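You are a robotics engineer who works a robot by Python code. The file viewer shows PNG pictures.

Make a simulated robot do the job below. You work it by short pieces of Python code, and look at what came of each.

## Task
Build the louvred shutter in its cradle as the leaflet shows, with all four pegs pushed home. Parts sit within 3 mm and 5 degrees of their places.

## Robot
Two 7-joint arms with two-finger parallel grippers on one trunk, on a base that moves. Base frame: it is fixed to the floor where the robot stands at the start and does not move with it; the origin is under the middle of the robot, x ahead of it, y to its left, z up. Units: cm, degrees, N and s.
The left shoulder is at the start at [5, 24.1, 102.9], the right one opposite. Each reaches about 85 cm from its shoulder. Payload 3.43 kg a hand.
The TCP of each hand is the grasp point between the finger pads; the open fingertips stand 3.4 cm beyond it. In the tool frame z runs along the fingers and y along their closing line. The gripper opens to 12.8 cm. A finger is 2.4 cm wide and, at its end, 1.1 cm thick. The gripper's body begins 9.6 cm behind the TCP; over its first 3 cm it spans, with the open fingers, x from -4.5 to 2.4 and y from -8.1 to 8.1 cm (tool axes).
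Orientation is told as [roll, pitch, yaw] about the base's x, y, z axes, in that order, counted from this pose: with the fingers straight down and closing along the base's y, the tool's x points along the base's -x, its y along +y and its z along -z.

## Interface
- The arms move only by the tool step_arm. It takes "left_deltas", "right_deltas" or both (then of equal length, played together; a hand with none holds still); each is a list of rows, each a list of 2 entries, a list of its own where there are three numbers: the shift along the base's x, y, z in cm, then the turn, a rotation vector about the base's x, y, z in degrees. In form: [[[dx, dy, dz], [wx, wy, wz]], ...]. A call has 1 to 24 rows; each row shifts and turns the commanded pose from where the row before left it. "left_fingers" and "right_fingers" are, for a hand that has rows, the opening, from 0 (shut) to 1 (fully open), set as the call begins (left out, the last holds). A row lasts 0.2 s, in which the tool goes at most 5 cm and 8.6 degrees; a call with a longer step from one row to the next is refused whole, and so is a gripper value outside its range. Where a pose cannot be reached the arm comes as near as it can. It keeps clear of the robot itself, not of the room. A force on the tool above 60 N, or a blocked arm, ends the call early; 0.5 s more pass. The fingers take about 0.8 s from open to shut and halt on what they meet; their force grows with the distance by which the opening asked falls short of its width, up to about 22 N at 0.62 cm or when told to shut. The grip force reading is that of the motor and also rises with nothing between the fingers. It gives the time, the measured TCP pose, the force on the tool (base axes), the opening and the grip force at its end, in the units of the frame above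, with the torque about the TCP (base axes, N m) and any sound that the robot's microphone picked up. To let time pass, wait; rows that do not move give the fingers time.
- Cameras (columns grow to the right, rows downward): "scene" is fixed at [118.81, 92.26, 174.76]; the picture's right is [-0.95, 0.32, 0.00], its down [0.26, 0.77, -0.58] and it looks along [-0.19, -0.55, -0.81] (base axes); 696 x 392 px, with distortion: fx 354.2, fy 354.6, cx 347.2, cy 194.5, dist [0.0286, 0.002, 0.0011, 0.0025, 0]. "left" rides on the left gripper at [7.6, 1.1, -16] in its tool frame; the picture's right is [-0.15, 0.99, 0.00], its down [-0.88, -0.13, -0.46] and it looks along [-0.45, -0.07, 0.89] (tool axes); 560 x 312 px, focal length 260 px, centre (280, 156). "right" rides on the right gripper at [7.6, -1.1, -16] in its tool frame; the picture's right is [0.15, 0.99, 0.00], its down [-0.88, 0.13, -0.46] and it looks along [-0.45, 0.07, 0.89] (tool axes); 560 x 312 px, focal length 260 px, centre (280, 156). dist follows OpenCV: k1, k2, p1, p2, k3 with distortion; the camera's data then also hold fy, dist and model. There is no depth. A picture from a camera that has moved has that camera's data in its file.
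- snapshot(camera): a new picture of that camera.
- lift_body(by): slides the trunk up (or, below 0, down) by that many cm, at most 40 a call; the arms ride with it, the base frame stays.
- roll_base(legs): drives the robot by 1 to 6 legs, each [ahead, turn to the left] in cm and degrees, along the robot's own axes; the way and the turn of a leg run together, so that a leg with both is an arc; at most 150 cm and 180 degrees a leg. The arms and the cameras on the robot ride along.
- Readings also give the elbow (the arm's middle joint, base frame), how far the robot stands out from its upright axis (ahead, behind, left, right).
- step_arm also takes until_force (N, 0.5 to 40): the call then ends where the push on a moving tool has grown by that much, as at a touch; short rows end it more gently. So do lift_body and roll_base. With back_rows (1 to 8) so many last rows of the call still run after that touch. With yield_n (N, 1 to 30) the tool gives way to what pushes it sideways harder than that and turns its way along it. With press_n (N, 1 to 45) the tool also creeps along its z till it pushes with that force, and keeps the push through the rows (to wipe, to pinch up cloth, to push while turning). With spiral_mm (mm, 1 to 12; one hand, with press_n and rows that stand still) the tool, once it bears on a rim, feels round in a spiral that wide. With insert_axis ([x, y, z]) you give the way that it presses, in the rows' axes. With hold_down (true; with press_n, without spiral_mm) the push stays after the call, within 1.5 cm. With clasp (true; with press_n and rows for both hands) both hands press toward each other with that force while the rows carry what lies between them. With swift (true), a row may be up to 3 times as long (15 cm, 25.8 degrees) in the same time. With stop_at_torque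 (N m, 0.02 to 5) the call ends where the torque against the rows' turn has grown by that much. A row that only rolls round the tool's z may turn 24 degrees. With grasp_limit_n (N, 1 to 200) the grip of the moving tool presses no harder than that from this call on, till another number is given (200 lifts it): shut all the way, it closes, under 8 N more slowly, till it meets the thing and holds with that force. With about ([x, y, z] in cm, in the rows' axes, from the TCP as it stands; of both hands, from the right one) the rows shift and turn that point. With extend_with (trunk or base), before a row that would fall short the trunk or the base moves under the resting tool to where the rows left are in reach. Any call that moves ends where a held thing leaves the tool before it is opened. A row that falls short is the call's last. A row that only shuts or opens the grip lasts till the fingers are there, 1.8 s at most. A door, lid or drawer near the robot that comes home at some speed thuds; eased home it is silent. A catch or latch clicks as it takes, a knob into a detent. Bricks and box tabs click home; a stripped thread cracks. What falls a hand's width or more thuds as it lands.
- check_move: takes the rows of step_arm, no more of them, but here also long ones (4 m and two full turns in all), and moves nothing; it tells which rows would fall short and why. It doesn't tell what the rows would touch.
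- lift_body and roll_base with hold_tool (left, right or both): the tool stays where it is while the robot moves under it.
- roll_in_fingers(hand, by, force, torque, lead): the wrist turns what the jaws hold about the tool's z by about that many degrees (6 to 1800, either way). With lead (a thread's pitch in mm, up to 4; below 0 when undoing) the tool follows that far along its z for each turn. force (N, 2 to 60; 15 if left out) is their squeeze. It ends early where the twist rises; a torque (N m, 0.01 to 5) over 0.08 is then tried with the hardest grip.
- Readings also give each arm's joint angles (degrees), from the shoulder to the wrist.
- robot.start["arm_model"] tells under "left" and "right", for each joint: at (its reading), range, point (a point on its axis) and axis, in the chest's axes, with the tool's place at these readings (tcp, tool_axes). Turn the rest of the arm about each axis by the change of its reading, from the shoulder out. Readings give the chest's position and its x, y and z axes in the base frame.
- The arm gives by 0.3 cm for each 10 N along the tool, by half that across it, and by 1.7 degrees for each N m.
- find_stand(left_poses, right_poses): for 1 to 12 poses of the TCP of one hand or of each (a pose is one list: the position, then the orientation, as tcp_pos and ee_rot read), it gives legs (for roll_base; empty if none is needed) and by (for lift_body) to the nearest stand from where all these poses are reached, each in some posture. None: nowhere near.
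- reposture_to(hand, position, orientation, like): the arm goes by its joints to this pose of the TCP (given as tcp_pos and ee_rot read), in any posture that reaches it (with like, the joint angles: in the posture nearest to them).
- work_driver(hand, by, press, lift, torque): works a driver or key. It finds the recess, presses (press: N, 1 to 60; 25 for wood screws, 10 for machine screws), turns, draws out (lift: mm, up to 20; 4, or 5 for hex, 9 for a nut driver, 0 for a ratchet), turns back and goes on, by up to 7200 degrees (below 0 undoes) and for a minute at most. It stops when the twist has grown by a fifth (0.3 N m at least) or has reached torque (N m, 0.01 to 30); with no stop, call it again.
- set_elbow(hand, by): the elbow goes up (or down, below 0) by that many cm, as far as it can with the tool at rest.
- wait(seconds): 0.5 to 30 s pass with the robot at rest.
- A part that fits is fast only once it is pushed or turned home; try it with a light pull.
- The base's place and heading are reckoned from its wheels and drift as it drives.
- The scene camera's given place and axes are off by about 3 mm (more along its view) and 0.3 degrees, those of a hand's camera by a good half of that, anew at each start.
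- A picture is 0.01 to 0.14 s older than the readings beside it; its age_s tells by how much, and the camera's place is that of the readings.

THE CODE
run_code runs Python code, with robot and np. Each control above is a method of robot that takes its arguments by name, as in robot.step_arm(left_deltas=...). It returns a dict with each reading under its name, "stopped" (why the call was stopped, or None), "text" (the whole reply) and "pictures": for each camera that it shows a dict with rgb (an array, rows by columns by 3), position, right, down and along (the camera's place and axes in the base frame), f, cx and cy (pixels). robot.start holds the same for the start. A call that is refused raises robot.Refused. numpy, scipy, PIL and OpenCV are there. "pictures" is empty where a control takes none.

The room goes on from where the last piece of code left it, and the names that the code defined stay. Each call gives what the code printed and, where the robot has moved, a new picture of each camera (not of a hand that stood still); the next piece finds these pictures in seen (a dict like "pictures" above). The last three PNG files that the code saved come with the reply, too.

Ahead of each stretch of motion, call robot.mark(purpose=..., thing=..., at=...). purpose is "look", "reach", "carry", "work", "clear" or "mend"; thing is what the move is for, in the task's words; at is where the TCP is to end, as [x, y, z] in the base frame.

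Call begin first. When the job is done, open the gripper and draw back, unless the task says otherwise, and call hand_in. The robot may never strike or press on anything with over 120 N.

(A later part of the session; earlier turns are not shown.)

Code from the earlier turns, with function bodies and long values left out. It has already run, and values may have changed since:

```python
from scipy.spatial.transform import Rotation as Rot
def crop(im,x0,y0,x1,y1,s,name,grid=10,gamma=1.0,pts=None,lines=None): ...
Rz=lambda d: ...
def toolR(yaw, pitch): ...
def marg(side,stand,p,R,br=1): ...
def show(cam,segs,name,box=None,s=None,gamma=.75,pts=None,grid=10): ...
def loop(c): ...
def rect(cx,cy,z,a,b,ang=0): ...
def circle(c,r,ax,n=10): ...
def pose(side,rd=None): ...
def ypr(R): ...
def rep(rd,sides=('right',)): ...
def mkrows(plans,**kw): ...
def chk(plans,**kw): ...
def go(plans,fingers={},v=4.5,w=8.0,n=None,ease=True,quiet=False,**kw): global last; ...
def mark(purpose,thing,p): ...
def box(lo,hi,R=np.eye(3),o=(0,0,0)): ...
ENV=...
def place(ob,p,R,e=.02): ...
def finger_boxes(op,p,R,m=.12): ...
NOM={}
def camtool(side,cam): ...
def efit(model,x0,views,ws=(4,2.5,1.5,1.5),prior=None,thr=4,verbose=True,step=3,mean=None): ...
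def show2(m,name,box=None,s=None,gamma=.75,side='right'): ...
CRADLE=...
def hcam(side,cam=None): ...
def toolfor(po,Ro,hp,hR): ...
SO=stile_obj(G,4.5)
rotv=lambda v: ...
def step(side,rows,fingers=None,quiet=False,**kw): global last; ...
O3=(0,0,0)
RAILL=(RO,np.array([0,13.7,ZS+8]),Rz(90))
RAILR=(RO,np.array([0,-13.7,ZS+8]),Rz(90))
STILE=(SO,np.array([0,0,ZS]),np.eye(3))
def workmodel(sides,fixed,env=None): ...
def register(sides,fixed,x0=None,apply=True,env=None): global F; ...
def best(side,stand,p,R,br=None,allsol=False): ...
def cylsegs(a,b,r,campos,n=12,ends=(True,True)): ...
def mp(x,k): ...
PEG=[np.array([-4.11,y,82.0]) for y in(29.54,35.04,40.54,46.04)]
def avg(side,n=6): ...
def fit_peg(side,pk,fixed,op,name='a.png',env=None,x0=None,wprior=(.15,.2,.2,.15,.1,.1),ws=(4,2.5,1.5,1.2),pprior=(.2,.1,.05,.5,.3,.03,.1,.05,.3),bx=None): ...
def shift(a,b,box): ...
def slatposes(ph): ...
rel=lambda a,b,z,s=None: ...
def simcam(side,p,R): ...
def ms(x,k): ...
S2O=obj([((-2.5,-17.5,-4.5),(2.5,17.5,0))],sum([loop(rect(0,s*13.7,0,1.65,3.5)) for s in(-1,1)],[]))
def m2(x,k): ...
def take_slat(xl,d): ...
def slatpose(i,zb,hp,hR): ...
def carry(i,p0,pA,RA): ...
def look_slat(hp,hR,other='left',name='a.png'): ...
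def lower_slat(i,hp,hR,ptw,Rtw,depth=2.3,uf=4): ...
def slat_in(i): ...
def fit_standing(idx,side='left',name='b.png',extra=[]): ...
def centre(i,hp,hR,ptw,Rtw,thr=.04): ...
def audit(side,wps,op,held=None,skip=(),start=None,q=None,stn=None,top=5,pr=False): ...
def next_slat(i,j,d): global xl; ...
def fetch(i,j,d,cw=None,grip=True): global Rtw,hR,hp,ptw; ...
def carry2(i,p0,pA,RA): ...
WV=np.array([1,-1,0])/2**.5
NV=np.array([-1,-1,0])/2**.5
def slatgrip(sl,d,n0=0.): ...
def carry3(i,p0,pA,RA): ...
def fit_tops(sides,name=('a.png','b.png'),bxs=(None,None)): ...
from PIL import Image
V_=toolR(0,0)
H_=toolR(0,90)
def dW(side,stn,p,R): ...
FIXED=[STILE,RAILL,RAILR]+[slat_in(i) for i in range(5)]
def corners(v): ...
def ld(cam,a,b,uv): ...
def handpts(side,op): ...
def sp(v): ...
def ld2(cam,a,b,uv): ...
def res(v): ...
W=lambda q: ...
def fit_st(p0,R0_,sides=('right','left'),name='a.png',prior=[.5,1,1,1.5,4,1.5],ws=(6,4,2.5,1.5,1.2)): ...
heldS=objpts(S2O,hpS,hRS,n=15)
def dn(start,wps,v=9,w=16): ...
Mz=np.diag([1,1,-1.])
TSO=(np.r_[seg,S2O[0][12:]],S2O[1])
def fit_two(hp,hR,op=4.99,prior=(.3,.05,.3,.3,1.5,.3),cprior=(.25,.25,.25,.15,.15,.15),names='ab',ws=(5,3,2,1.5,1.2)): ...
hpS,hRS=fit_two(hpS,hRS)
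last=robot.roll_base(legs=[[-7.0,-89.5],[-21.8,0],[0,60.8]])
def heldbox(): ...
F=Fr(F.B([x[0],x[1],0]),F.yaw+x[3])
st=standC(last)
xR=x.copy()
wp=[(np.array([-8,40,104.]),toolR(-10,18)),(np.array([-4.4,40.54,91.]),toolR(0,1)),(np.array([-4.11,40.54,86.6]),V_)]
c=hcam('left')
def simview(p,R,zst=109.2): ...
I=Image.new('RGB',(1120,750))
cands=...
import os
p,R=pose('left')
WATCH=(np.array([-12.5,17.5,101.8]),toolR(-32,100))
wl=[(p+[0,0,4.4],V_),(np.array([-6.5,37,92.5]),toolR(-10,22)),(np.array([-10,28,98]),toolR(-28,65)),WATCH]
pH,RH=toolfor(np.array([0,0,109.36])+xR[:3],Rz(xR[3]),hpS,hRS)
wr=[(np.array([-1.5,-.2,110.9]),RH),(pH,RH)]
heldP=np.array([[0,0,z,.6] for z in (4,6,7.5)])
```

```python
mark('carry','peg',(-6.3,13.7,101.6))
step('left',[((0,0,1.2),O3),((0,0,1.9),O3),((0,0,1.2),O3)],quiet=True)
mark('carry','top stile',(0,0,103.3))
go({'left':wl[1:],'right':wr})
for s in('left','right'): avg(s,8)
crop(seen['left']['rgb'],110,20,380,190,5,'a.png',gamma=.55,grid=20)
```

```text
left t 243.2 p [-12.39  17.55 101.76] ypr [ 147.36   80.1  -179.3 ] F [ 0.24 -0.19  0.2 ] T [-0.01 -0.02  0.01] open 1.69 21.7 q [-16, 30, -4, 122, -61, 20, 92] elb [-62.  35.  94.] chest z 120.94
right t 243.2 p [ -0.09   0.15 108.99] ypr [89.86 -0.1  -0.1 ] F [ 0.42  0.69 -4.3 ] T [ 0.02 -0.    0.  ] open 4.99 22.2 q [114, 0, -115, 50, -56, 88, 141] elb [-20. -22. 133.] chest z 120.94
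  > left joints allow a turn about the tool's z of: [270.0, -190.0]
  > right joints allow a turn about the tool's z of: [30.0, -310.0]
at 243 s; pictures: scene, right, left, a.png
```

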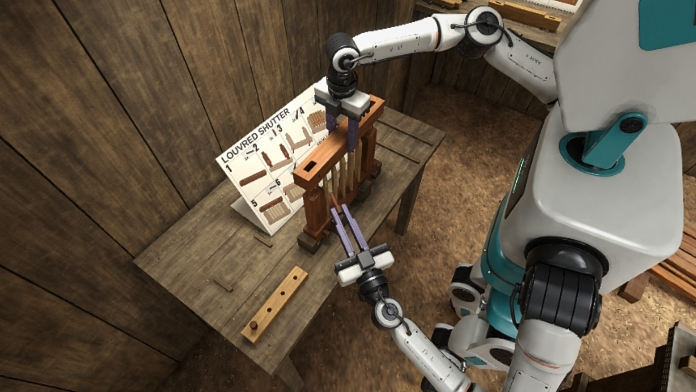

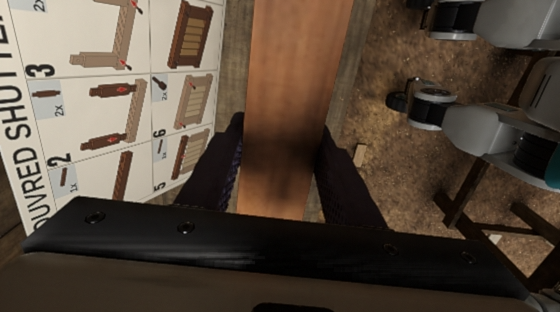

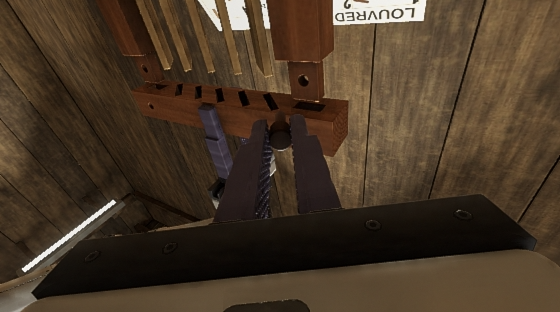

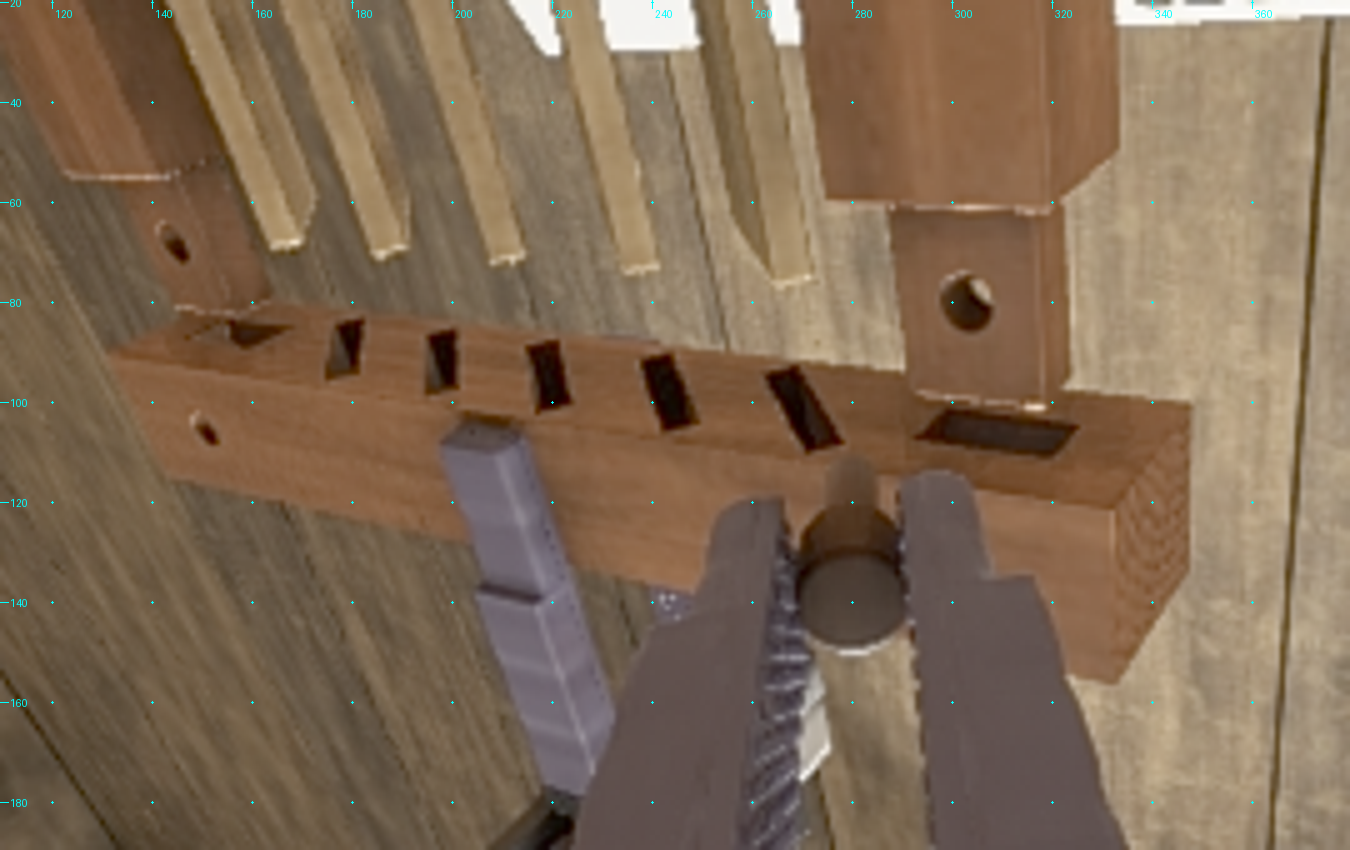

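```python
TSO=(np.r_[SO[0]@Mz+[0,0,-4.5],S2O[0][12:]],S2O[1])
def fit_top(guess=None,name='a.png',ws=(4,2.5,1.5,1.2),x0=None,sprior=(.15,.3,.2,.3,.3,.2),slats=True,gam=.6,bx=None):
    """top stile relative to the frame, from the left picture; returns centre of its top face and its rotation, in the frame's own coordinates"""
    cL=hcam('left');cL=dict(cL,rgb=255*(cL['rgb']/255)**gam);pt,Rt=camtool('right',F.cam(seen['right']));p2,R2_=camtool('left',F.cam(seen['left']))
    p0,R0_=guess or (pt+Rt@hpS,Rt@hRS);piv=np.array([0,0,101.])
    fx=FIXED if slats else FIXED[:3]
    def m(x,k):
        Rw=rotv(x[3:6]);T=lambda p:piv+Rw@(p-piv)+x[:3];S=[];B=[]
        for o,a,Ra in fx+[(TSO,p0+x[6:9],rotv(x[9:12])@R0_)]:
            s,b=place(o,T(a),Rw@Ra);S.append(s);B+=b
        B+=finger_boxes(last['right_opening'],pt,Rt,.25)+finger_boxes(last['left_opening'],p2,R2_)
        if last['left_grasp_force']>5: B+=[box((-.9,-.9,1.7),(1.1,.9,3.9),R2_,p2),box((-.6,-.6,3.9),(.8,.6,7.9),R2_,p2)]
        return cL,np.concatenate(S),B
    x=efit(m,np.zeros(12) if x0 is None else x0,[dict(side='left')],prior=[.3,.3,.3,.2,.2,.2]+list(sprior),ws=ws,step=1.5,thr=2.5,mean=np.zeros(12))
    print('work',x[:6],'stile d',x[6:]);print('sd',efit.sd[6:])
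    if name: show2(m(x,0),name,side='left',gamma=1,box=bx or [115,30,365,165])
    p,R=p0+x[6:9],rotv(x[9:12])@R0_
    print('rot',Rot.from_matrix(R).as_rotvec(degrees=True),'mortise L',p+R@[0,13.7,-4.5],'R',p+R@[0,-13.7,-4.5]);fit_top.x=x;fit_top.m=m
    return p,R
pS,RS=fit_top()
print('tenon tops',[ (a+Ra@[0,0,o[0][:,:,2].max()]).round(3) for o,a,Ra in FIXED[1:3]])
```

```text
n,medres [(1888, 0.22)]
work [-0.13  0.17  0.22 -0.05 -0.12  0.21] stile d [ 0.15 -0.25 -0.1   0.2  -0.09 -0.29]
sd [0.04 0.03 0.02 0.07 0.15 0.09]
rot [ 0.45 -0.33 -0.46] mortise L [  0.21  13.59 105.07] R [ -0.01 -13.81 104.86]
tenon tops [array([  0.  ,  13.7 , 103.86]), array([  0.  , -13.7 , 103.86])]
at 243 s; pictures: a.png
```

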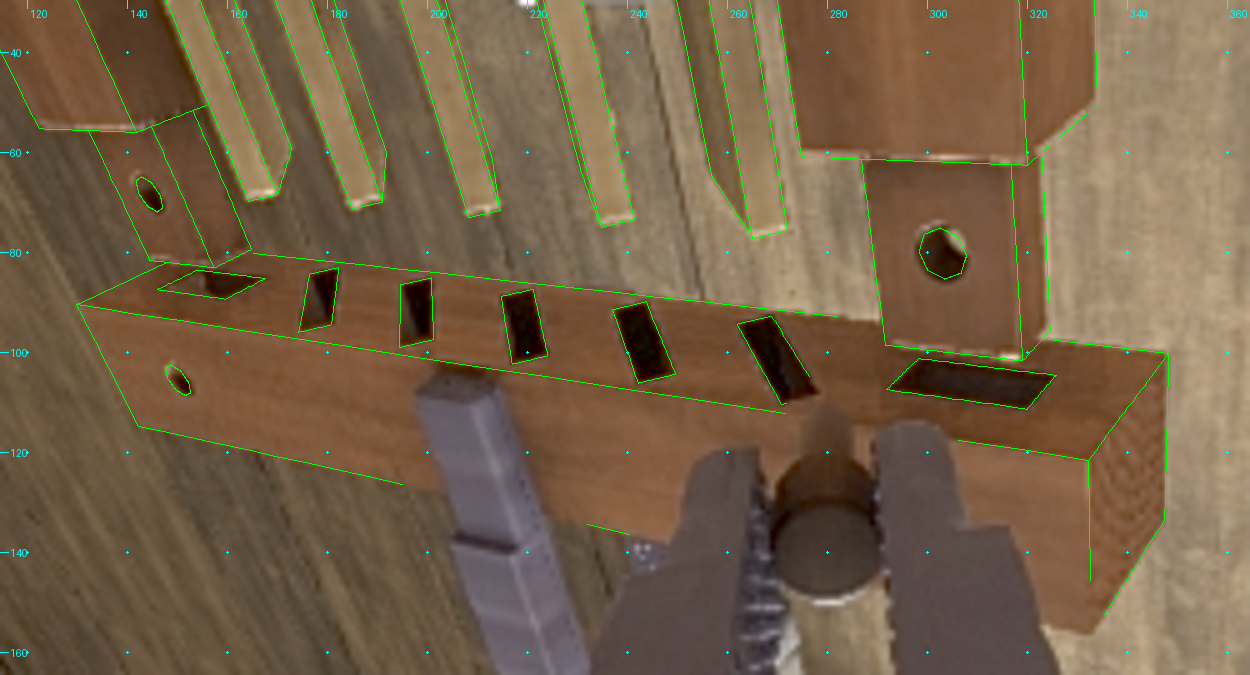

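```python
RL2=(RAILL[0],RAILL[1]+[.057,0,0],Rz(-.65)@RAILL[2]);RR2=(RAILR[0],RAILR[1]+[.007,0,0],Rz(.44)@RAILR[2])
print(RAILL[1],RAILR[1])
FIXED=[STILE,RL2,RR2]+[slat_in(i) for i in range(5)]
TS_full=TSO
L_=np.linalg.norm(TSO[0][:,1]-TSO[0][:,0],axis=1);outer=(np.abs(TSO[0][:,:,1]).max(1)>17.4)
pr=(1,1,1,1,.3,1)
for nm,ob in(('all',TS_full),('inner',(TS_full[0][~outer],TS_full[1]))):
  for sl in(True,False):
    for gam in(1.,2.2):
        TSO=ob;print('--',nm,sl,gam)
        import io,contextlib
        b=io.StringIO()
        with contextlib.redirect_stdout(b):
            if gam==2.2:
                keep=seen['left'];seen['left']=dict(keep,rgb=np.minimum(keep['rgb']*1.9,255))
            fit_top(name=None,sprior=pr,slats=sl,gam=gam if gam>1 else 1.,x0=np.r_[-.13,.17,.22,-.05,-.12,.21,.1,-.2,-.1,.1,-.1,-.2],ws=(2,1.5,1.2))
            if gam==2.2: seen['left']=keep
        print(b.getvalue().split('\n')[0],b.getvalue().split('\n')[-2])
TSO=TS_full
```

```text
[ 0.   13.7  91.36] [  0.   -13.7   91.36]
-- all True 1.0
n,medres [(1884, 0.2)] rot [ 0.46 -0.25 -0.48] mortise L [  0.18  13.65 105.05] R [ -0.05 -13.75 104.83]
-- all True 2.2
n,medres [(1879, 0.21)] rot [ 0.49 -0.09 -0.48] mortise L [  0.18  13.66 105.06] R [ -0.05 -13.74 104.83]
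-- all False 1.0
n,medres [(1021, 0.16)] rot [ 0.46 -0.11 -0.51] mortise L [  0.16  13.68 105.03] R [ -0.09 -13.72 104.81]
-- all False 2.2
n,medres [(1024, 0.19)] rot [ 0.48  0.04 -0.49] mortise L [  0.16  13.69 105.04] R [ -0.07 -13.71 104.81]
-- inner True 1.0
n,medres [(1526, 0.23)] rot [ 0.19 -0.24  0.05] mortise L [ -0.09  13.81 104.89] R [ -0.07 -13.59 104.8 ]
-- inner True 2.2
n,medres [(1516, 0.23)] rot [ 0.07 -0.05  0.28] mortise L [ -0.23  13.9  104.82] R [ -0.1  -13.5  104.78]
-- inner False 1.0
n,medres [(661, 0.18)] rot [ 0.19 -0.17  0.01] mortise L [ -0.11  13.84 104.86] R [ -0.1  -13.56 104.77]
-- inner False 2.2
n,medres [(662, 0.21)] rot [ 0.07 -0.    0.26] mortise L [ -0.25  13.93 104.8 ] R [ -0.12 -13.47 104.76]
at 243 s; pictures: none, as the robot has not moved
```

```python
step('right',[((.04,-.03,-.45),(0,0,.1)),((0,0,-.3),O3)]+[((0,0,-.15),O3)]*4+[((0,0,-.25),O3)]*4,until_force=4)
for s in('left','right'): avg(s,8)
pS,RS=fit_top(sprior=(.15,.3,.2,.3,.3,.2),gam=1.)
crop(seen['left']['rgb'],120,40,360,140,6,'b.png',gamma=.5,grid=20)
```

```text
right t 245.5 p [ -0.06   0.07 106.52] ypr [89.86 -0.    0.  ] F [ 0.43  0.55 -4.8 ] T [0.   0.02 0.06] open 4.99 22.5 q [112, 1, -116, 53, -57, 85, 142] elb [-20. -22. 132.] chest z 120.94
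  > right joints allow a turn about the tool's z of: [30.0, -310.0]
n,medres [(1798, 0.22)]
work [-0.06  0.12  0.22  0.02 -0.11  0.14] stile d [ 0.09 -0.3  -0.16  0.12 -0.06 -0.25]
sd [0.03 0.03 0.02 0.07 0.14 0.1 ]
rot [ 0.32 -0.43 -0.25] mortise L [  0.14  13.63 102.65] R [  0.02 -13.77 102.5 ]
at 246 s; pictures: scene, right, a.png, b.png
```

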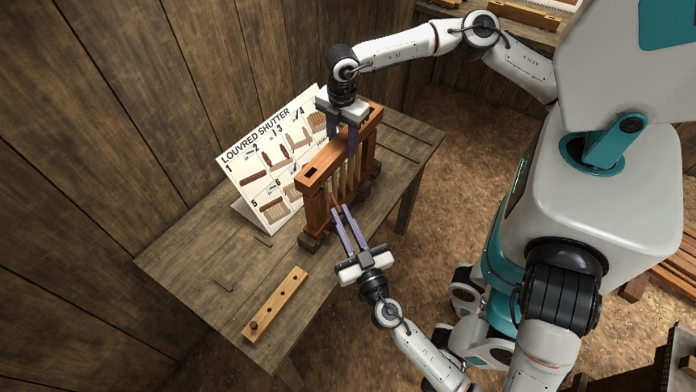

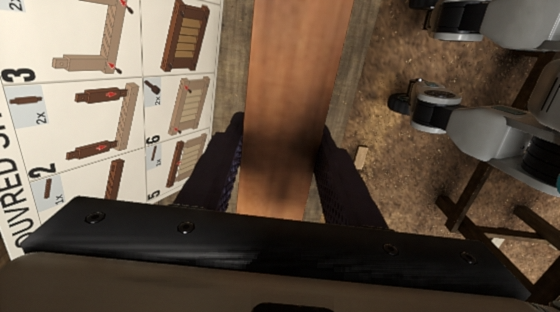

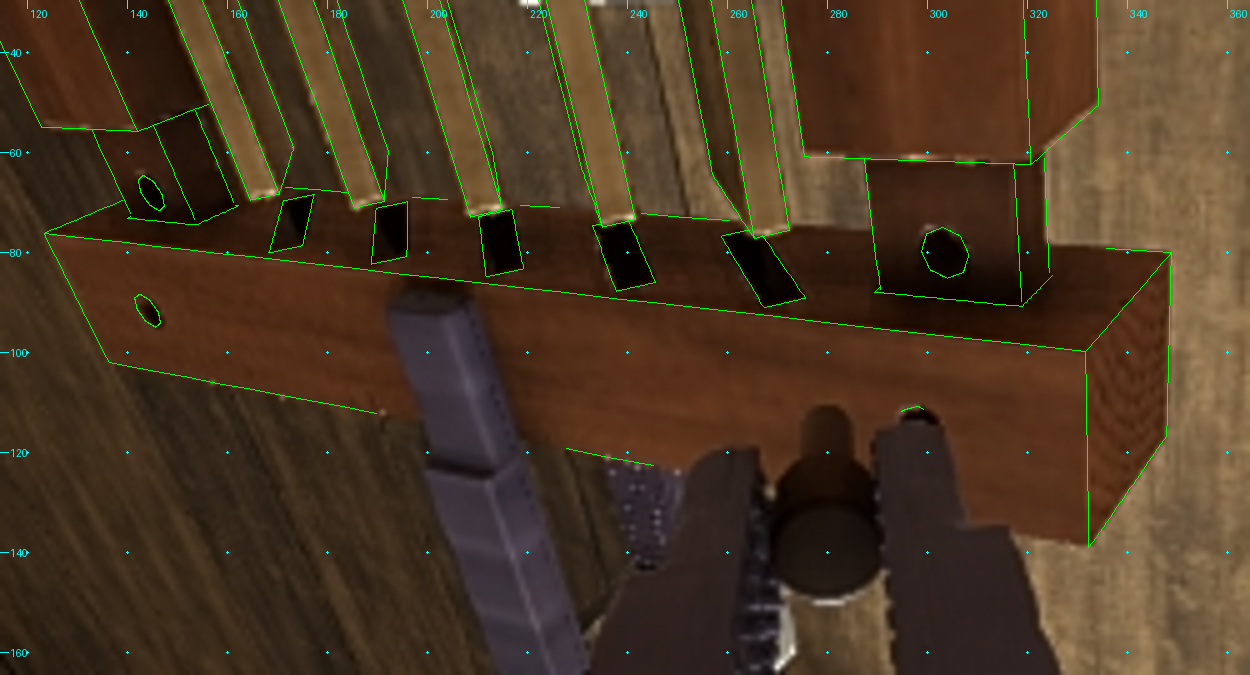

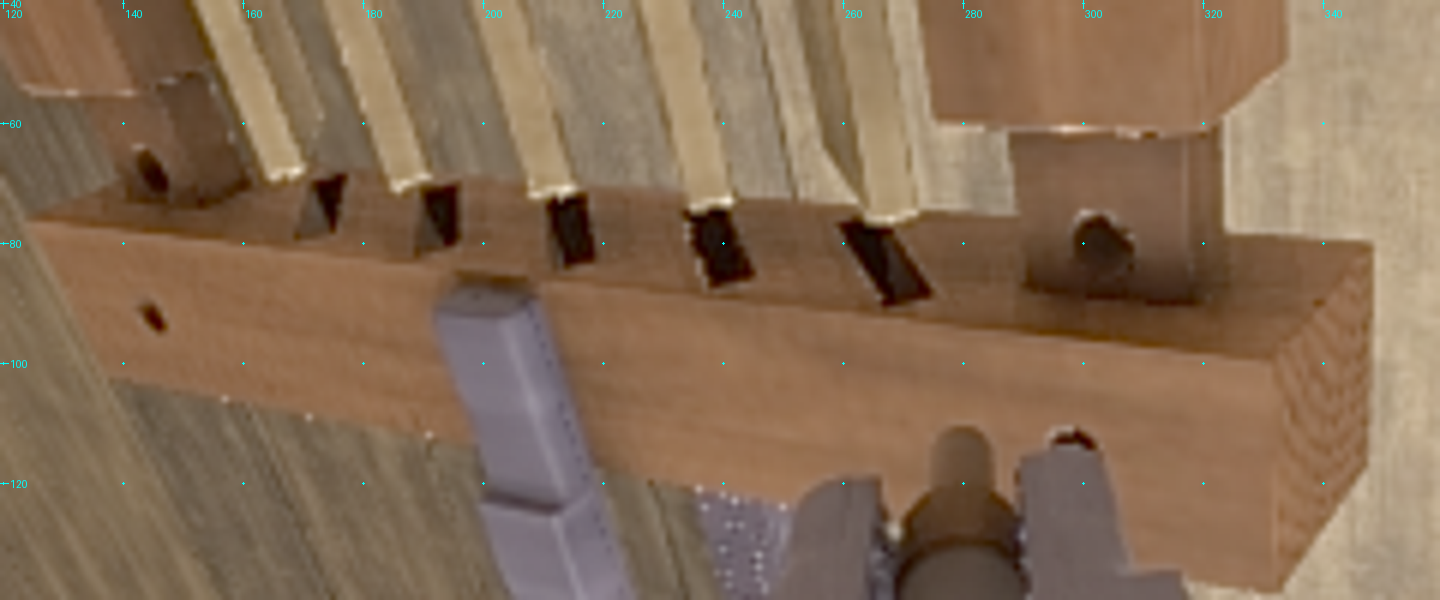

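```python
cL=hcam('left');xt=fit_top.x.copy();mt=fit_top.m
piv=np.array([0,0,101.]);Rw=rotv(xt[3:6]);T=lambda p:piv+Rw@(p-piv)+xt[:3]
_,_,Ball=mt(xt,0)
print(NV,WV)
for i in range(5):
    o,a,Ra=slat_in(i)
    def m(x,k):
        s,b=place(o,T(a+x[0]*np.array(NV)+x[1]*np.array(WV)),Rw@Ra)
        # upper 6 cm only
        z0=T(np.array([0,0,95.]))[2];out=[]
        for p_,q_ in s:
            if max(p_[2],q_[2])<z0: continue
            if p_[2]<z0: p_=q_+(p_-q_)*(q_[2]-z0)/(q_[2]-p_[2])
            if q_[2]<z0: q_=p_+(q_-p_)*(p_[2]-z0)/(p_[2]-q_[2])
            out.append((p_,q_))
        return cL,np.array(out),b+[bb for j,bb in enumerate(Ball) if np.linalg.norm(bb[0]-b[0][0])>.5]
    xs=efit(m,np.zeros(2),[dict(side='left')],prior=[.3,.06],ws=(2,1.5,1.2),step=1,thr=2.5,verbose=False)
    def m2(x,k):
        s=np.array(loop(rect(0,8.4-4.2*i,-4.5,5.1,.95,-45)))@RS.T+pS+x[0]*np.array(NV)+x[1]*np.array(WV)
        return cL,np.array([[T(p_),T(q_)] for p_,q_ in s]),[]
    xo=efit(m2,np.zeros(2),[dict(side='left')],prior=[.3,.06],ws=(2,1.5,1.2),step=1,thr=2.5,verbose=False)
    so=pS+RS@[0,8.4-4.2*i,-4.5]-[0,8.4-4.2*i,0];print(i,'slat n,w',xs.round(3),'slot n,w',(xo+[so[:2]@NV[:2],so[:2]@WV[:2]]).round(3))
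```

```text
[-0.71 -0.71  0.  ] [ 0.71 -0.71  0.  ]
0 slat n,w [ 0.01 -0.03] slot n,w [-0.05  0.14]
1 slat n,w [-0.01  0.01] slot n,w [-0.04  0.12]
2 slat n,w [ 0.   -0.02] slot n,w [-0.01  0.12]
3 slat n,w [ 0.02 -0.02] slot n,w [-0.01  0.11]
4 slat n,w [-0.01 -0.03] slot n,w [0.01 0.08]
at 246 s; pictures: none, as the robot has not moved
```

```python
step('right',[((0,0,-.45),O3)]*2+[((0,0,-.15),O3)]*7+[((0,0,-.3),O3)]*6,until_force=4)
for s in('left','right'): avg(s,8)
pS,RS=fit_top(sprior=(.15,.3,.2,.3,.3,.2),gam=1.)
crop(seen['left']['rgb'],110,20,360,130,6,'b.png',gamma=.5,grid=20)
```

```text
STOPPED: stopped in row 15 (right hand): the force on the tool changed by as much as was asked; the commanded pose now lies on the row's line, as far along as the tool got
right t 249.2 p [ -0.07   0.12 103.33] ypr [89.86 -0.1   0.  ] F [-0.83  0.4  -4.2 ] T [-0.07  0.03  0.08] open 4.99 22.1 q [110, 1, -117, 54, -58, 82, 143] elb [-20. -23. 131.] chest z 120.93
  > right joints allow a turn about the tool's z of: [30.0, -320.0]
  > stopped in row 15 (right hand): the force on the tool changed by as much as was asked; the commanded pose now lies on the row's line, as far along as the tool got
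n,medres [(1403, 0.21)]
work [-0.06  0.07  0.22  0.17 -0.19  0.06] stile d [ 0.02 -0.13 -0.08 -0.03  0.04 -0.27]
sd [0.03 0.02 0.02 0.07 0.15 0.09]
rot [-0.   -0.26 -0.28] mortise L [ 0.03 13.69 99.37] R [ -0.1  -13.71  99.37]
at 249 s; pictures: scene, right, a.png, b.png
```

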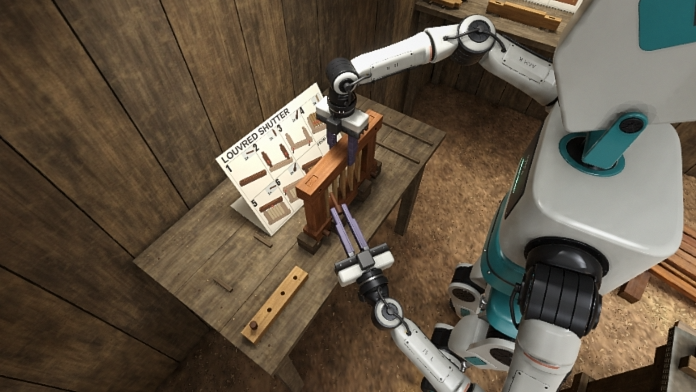

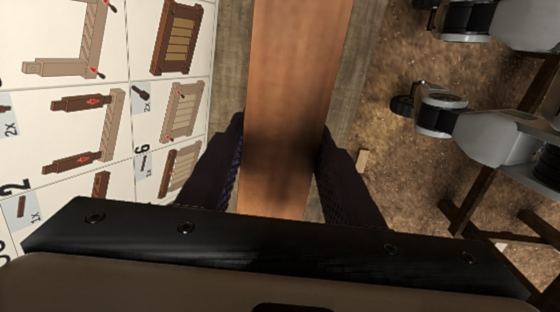

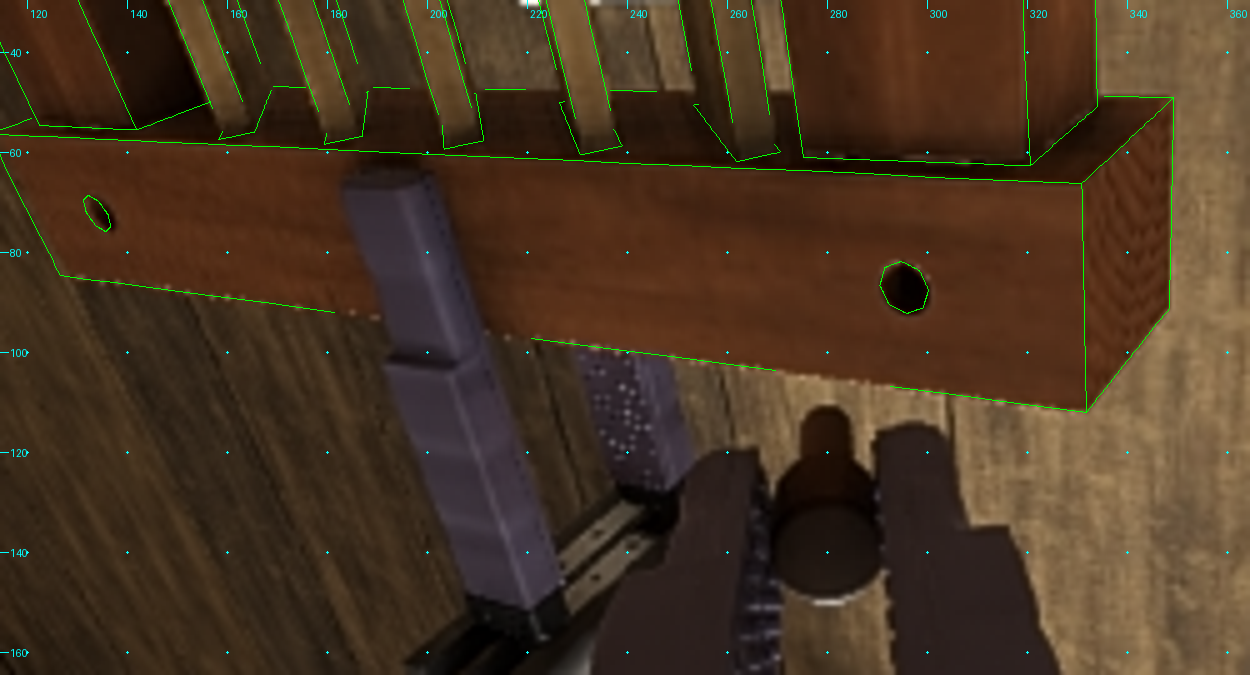

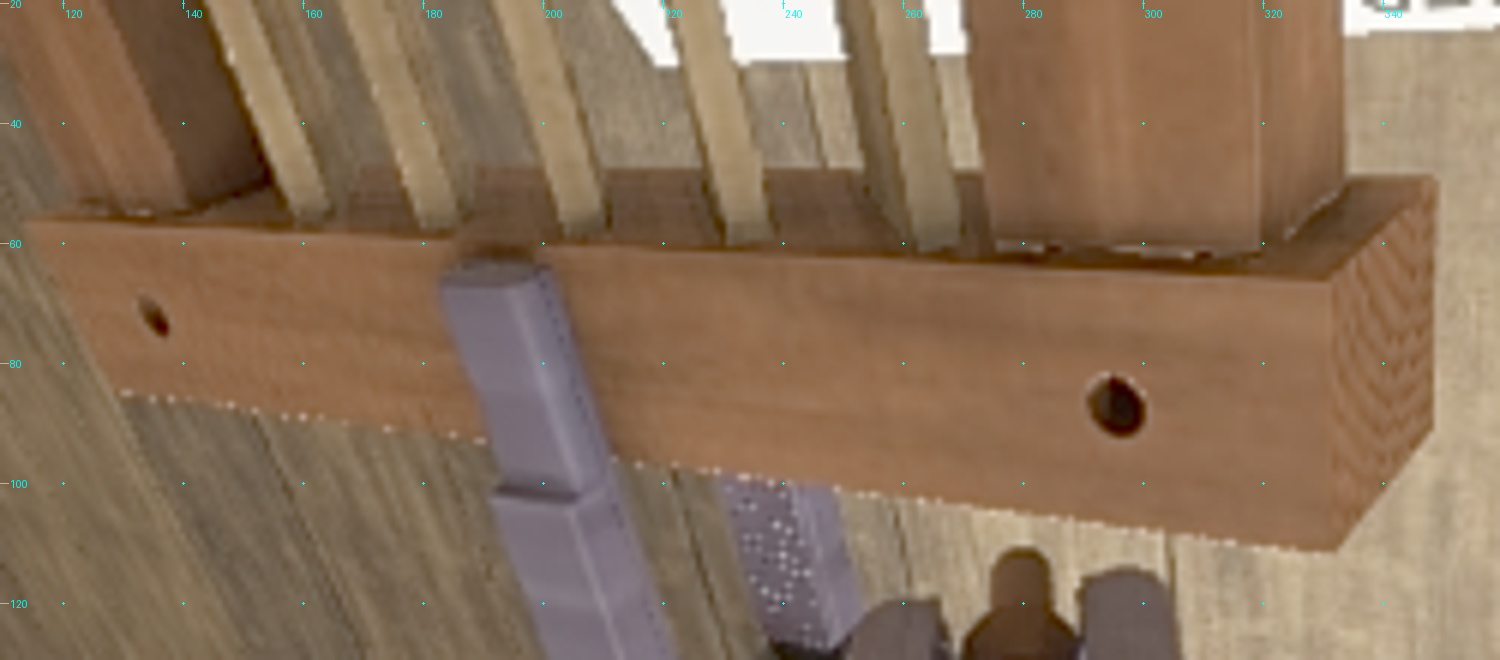

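```python
TOP=(TSO,np.array([0,0,103.86]),np.eye(3));FIXED2=FIXED+[TOP]
ENV['top']=box((-2.5,-17.5,99.36),(2.5,17.5,103.86))
pt,Rt=camtool('right',F.cam(seen['right']));envR=CRADLE+finger_boxes(4.99,pt,Rt,.25)
q,ptw,Rtw,tip,ax=fit_peg('left',np.array([.05,0,1.82,0,0,.85,2.0,.47,3.9]),FIXED2,1.69,x0=[-.06,.07,.22,0,0,0],env=envR)
pL=np.array([-11.3,13.77,101.83])-H_@[q[0],q[1],0]
wl=[(pL,H_)];print(pL)
audit('left',wl,1.7,held=heldP);chk({'left':wl+[(pL+[5,0,0],H_)]})
```

```text
n,medres [(1094, 0.22)]
work [-0.    0.1   0.23  0.04  0.09 -0.14] peg [-0.05 -0.01  1.82 -0.25  0.06  0.85  1.95  0.49  3.74]
sd [0.02 0.01 0.01 0.04 0.03 0.07 0.03 0.02 0.05 0.45 0.22 0.01 0.08 0.02 0.16]
tool [-12.3   17.66 101.56] tip [ -6.03  13.76 102.91] axis deg [-29.71   9.97]
[-11.3   13.78 101.78]
steps 10 margins [23, 19, 15, 12, 11, 11] q end [  9.  36. -53. 133. -51. -59.  72.]
[(('held', 'top'), (0.7, 10)), (('held', 'tenL'), (2.4, 10)), (('held', 'railL'), (2.5, 10)), (('held', 'st0'), (3.5, 10)), (('tip', 'top'), (5.4, 10))]
rows 7
every row is in reach
at 249 s; pictures: scene, a.png
```

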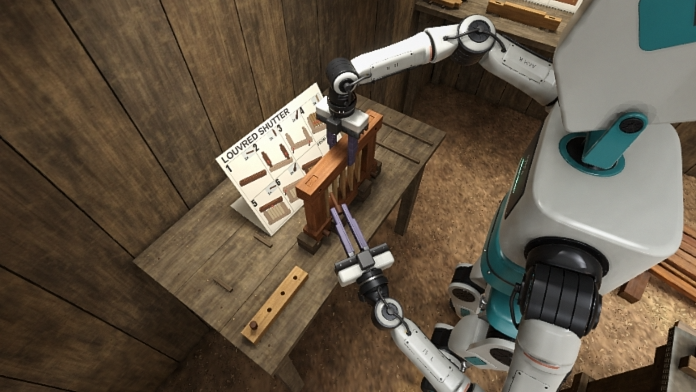

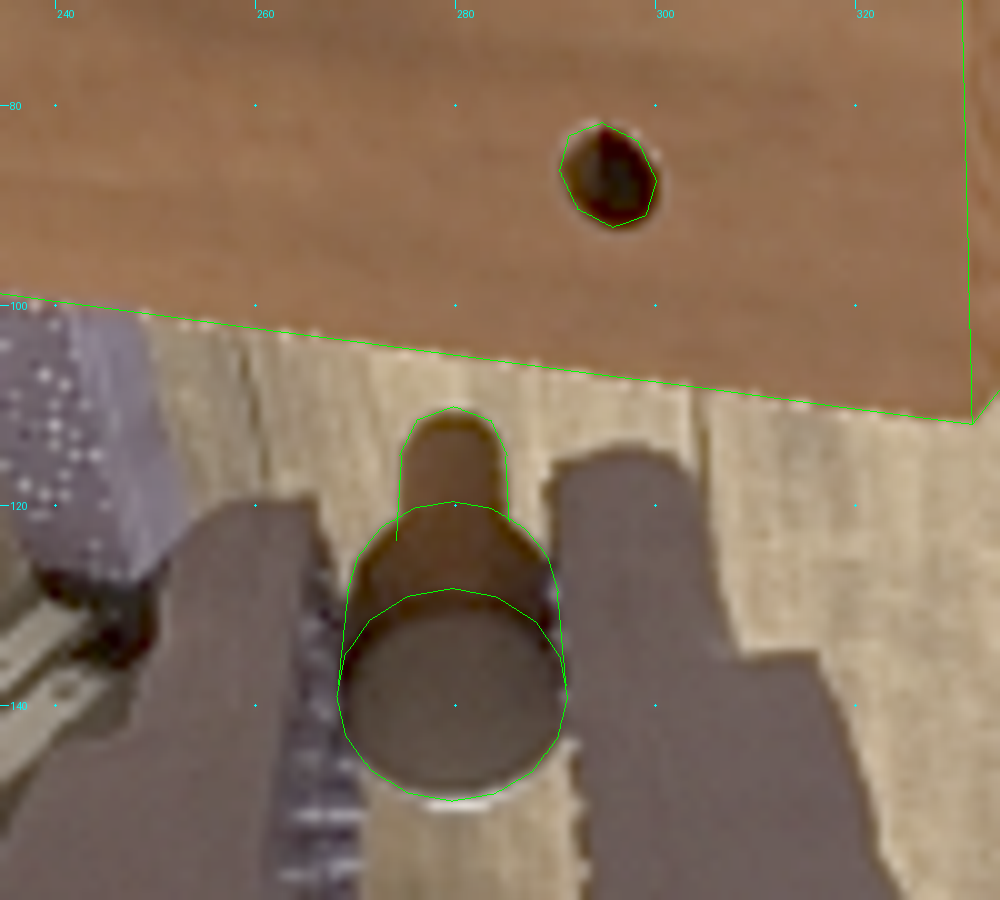

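```python
pk=q.copy()
mark('carry','peg',(-6.3,13.7,101.6))
rows=mkrows({'left':wl},v=3,w=5)['left'];n=len(rows)
last=robot.step_arm(left_deltas=rows,right_deltas=[[[0,0,-.3/n],[0,0,0]]]*n);rep(last,('left','right'))
for s in('left','right'): avg(s,8)
q,ptw,Rtw,tip,ax=fit_peg('left',pk,FIXED2,1.69,x0=[0,.1,.22,0,0,0],env=envR,pprior=(.05,.05,.02,.3,.3,.03,.05,.03,.1))
```

```text
code142:4: UserWarning: Gimbal lock detected. Setting third angle to zero since it is not possible to uniquely determine all angles.
  last=robot.step_arm(left_deltas=rows,right_deltas=[[[0,0,-.3/n],[0,0,0]]]*n);rep(last,('left','right'))
left t 251.2 p [-11.4   13.86 101.86] ypr [-0.14 90.    0.  ] F [ 0.36 -0.03 -0.6 ] T [0.03 0.   0.03] open 1.69 21.4 q [1, 31, -45, 133, -50, -53, 65] elb [-54.  35.  94.] chest z 120.89
right t 251.2 p [ -0.11   0.11 103.33] ypr [89.86 -0.1   0.  ] F [0.58 1.71 3.8 ] T [-0.19  0.03  0.08] open 4.99 21.7 q [110, 1, -117, 54, -58, 82, 143] elb [-20. -23. 131.] chest z 120.89
  > left joints allow a turn about the tool's z of: [300.0, -100.0]
  > right joints allow a turn about the tool's z of: [30.0, -320.0]
n,medres [(1598, 0.2)]
work [-0.12  0.11  0.33  0.09  0.04 -0.18] peg [-0.06 -0.02  1.82 -0.23  0.14  0.85  1.95  0.49  3.76]
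sd [0.01 0.01 0.   0.04 0.02 0.05 0.02 0.01 0.02 0.28 0.22 0.01 0.05 0.02 0.09]
tool [-11.28  13.87 101.59] tip [ -3.76  13.82 101.66] axis deg [-0.24  0.1 ]
at 251 s; pictures: scene, left, a.png
```

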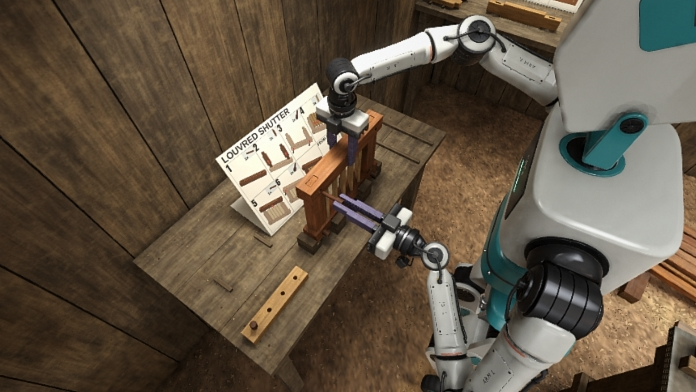

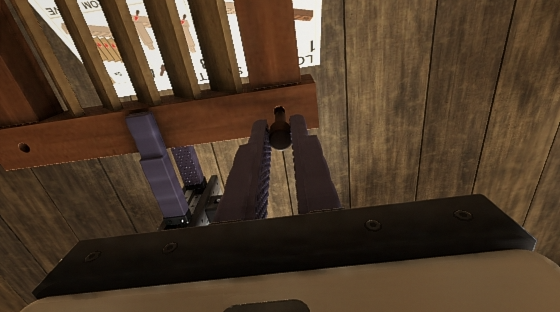

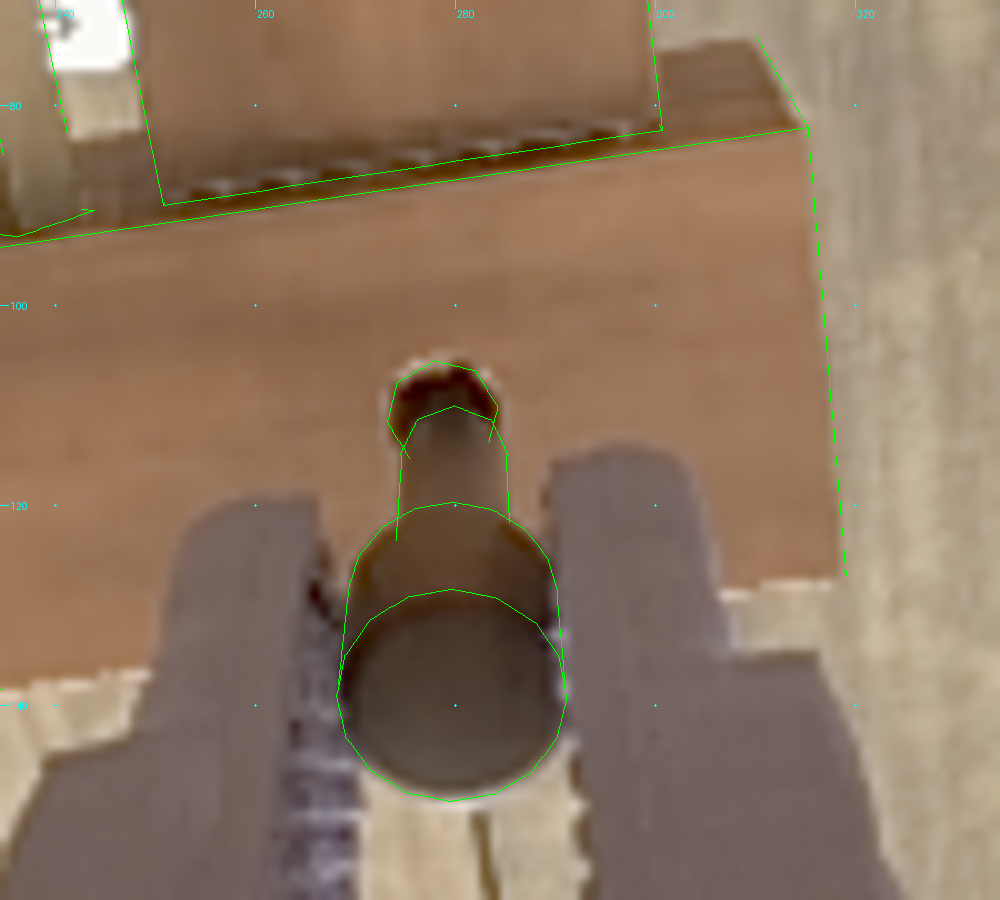

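```python
mark('work','peg',(-6.3,13.7,101.6))
step('left',[((.5,-.11,-.05),O3),((.4,0,0),O3)]+[((.25,0,0),O3)]*3+[((.5,0,0),O3)]*6+[((.25,0,0),O3)]*4,until_force=10)
rep(last,('right',))
for s in('left','right'): avg(s,8)
q,ptw,Rtw,tip,ax=fit_peg('left',pk,FIXED2,1.69,x0=[-.12,.11,.33,.09,.04,-.18],env=envR,pprior=(.05,.05,.1,.3,.3,.03,.05,.03,.1),bx=[225,70,335,170])
```

```text
left t 254.5 p [ -5.93  13.87 101.8 ] ypr [ 153.16   89.9  -153.6 ] F [-9.49  1.35  1.  ] T [ 0.02 -0.03 -0.1 ] open 1.69 21.6 q [10, 28, -44, 124, -44, -50, 65] elb [-50.  35.  94.] chest z 120.89
  > left joints allow a turn about the tool's z of: [310.0, -90.0]
right t 254.5 p [  0.01   0.08 103.42] ypr [89.36 -0.   -0.1 ] F [5.21 1.12 3.4 ] T [-0.01  0.23 -0.27] open 4.99 22.0 q [109, 1, -117, 54, -58, 82, 143] elb [-20. -23. 130.] chest z 120.89
  > left joints allow a turn about the tool's z of: [310.0, -90.0]
n,medres [(1617, 0.24)]
work [ 0.07  0.19  0.32 -0.31  0.08 -0.16] peg [-0.05 -0.04  1.83 -0.25  0.05  0.84  1.95  0.49  3.74]
sd [0.01 0.01 0.   0.03 0.02 0.05 0.04 0.02 0.08 0.3  0.3  0.01 0.05 0.03 0.1 ]
tool [ -6.04  13.72 101.62] tip [  1.49  13.67 101.69] axis deg [-0.05  0.21]
at 255 s; pictures: scene, left, a.png
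```

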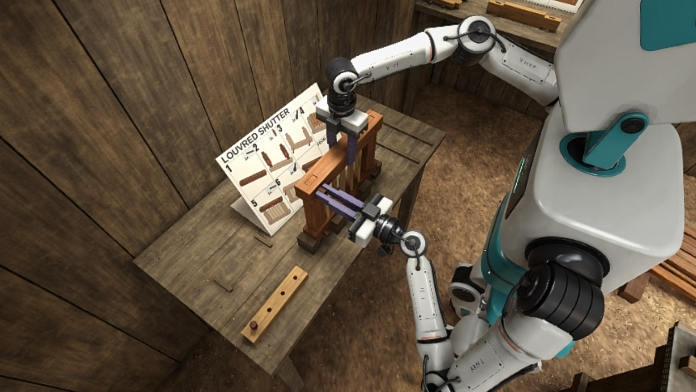

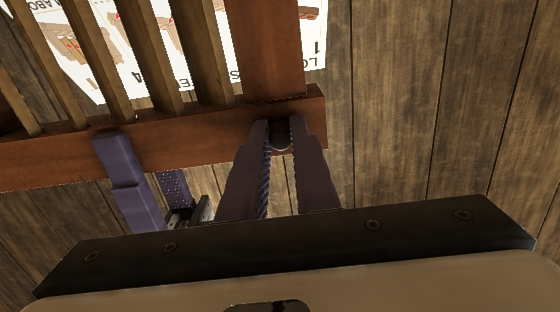

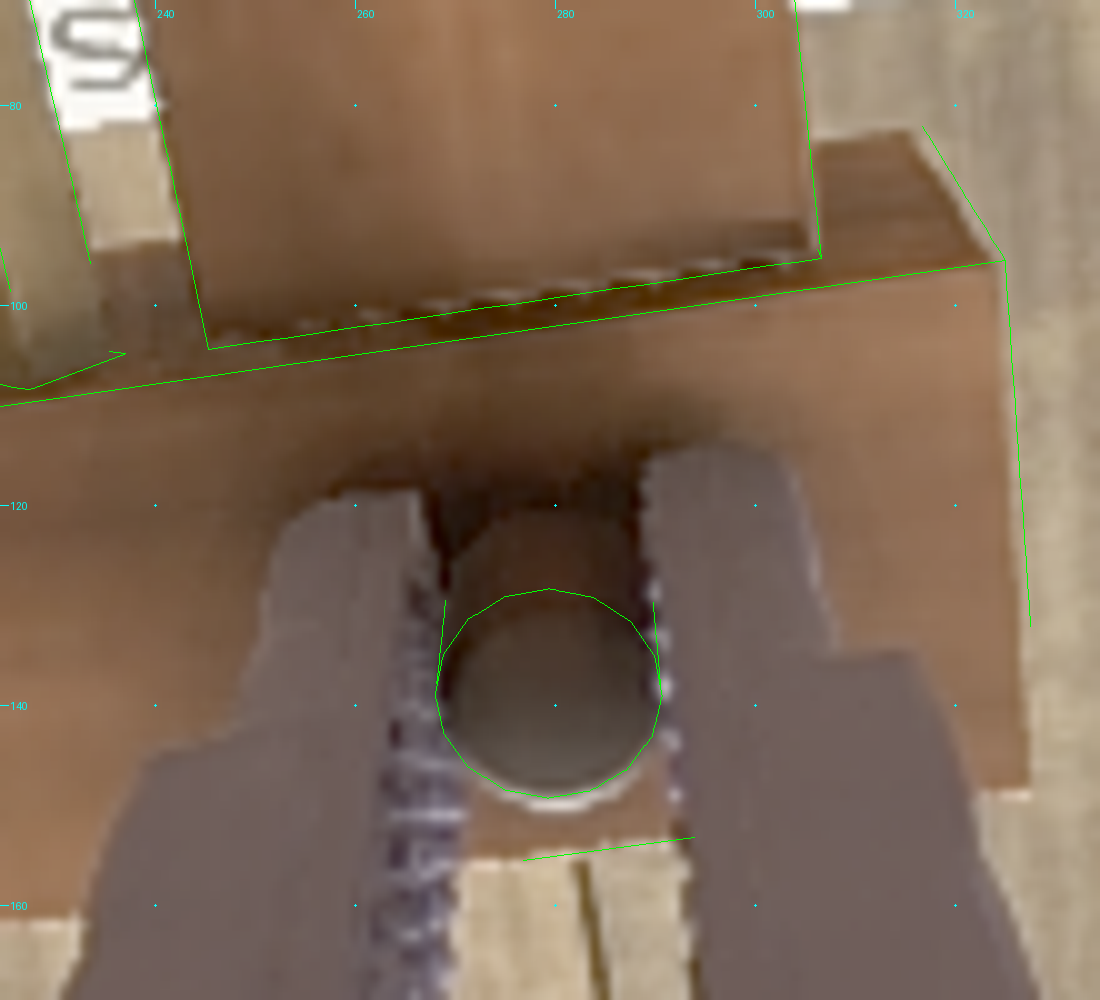

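```python
import warnings;warnings.filterwarnings('ignore')
mark('clear','peg',(-10,13.8,101.8))
step('left',[((-.3,0,0),O3),(O3,O3),(O3,O3),(O3,O3),((-.8,0,0),O3),((-1.6,0,0),O3),((-1.2,0,0),O3)],fingers=.27);rep(last,('right',))
ENV['peg3']=box((-4.5,12.85,100.75),(-2.5,14.55,102.45))
wl=[(np.array([-10.3,21,99.5]),toolR(-18,80)),(np.array([-9,33,95.5]),toolR(-22,50)),(np.array([-5,44.5,91]),toolR(-5,10)),(np.array([-4.09,46.06,86.6]),V_)]
audit('left',wl,3.5);chk({'left':wl+[(np.array([-4.09,46.06,83.85]),V_)]})
avg('left',6);crop(seen['left']['rgb'],225,70,335,170,9,'a.png',gamma=.5)
```

```text
left t 256.4 p [ -9.61  13.87 101.84] ypr [ 150.86   89.7  -150.8 ] F [ 0.98  0.12 -0.6 ] T [ 0.02 -0.   -0.02] open 3.47 0.1 q [4, 30, -45, 130, -49, -53, 66] elb [-52.  35.  94.] chest z 120.91
  > left joints allow a turn about the tool's z of: [310.0, -100.0]
right t 256.4 p [ -0.24   0.08 103.35] ypr [89.86 -0.1  -0.2 ] F [0.77 1.3  4.3 ] T [-0.11  0.06 -0.02] open 4.99 21.5 q [110, 1, -117, 55, -58, 81, 143] elb [-19. -23. 131.] chest z 120.91
  > left joints allow a turn about the tool's z of: [310.0, -100.0]
steps 28 margins [14, 11, 11, 12, 15, 19, 24, 30, 36, 42, 50, 49, 45, 42, 39] q end [ 76.  43. -85.  48.  85. -80.  -2.]
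[(('tip', 'peg3'), (1.9, 0)), (('tip', 'top'), (3.7, 0)), (('tip', 'pegs'), (4.2, 28)), (('tip', 'st0'), (4.3, 0)), (('tip', 'railL'), (4.6, 0))]
rows 15
every row is in reach
at 256 s; pictures: scene, left, a.png
```

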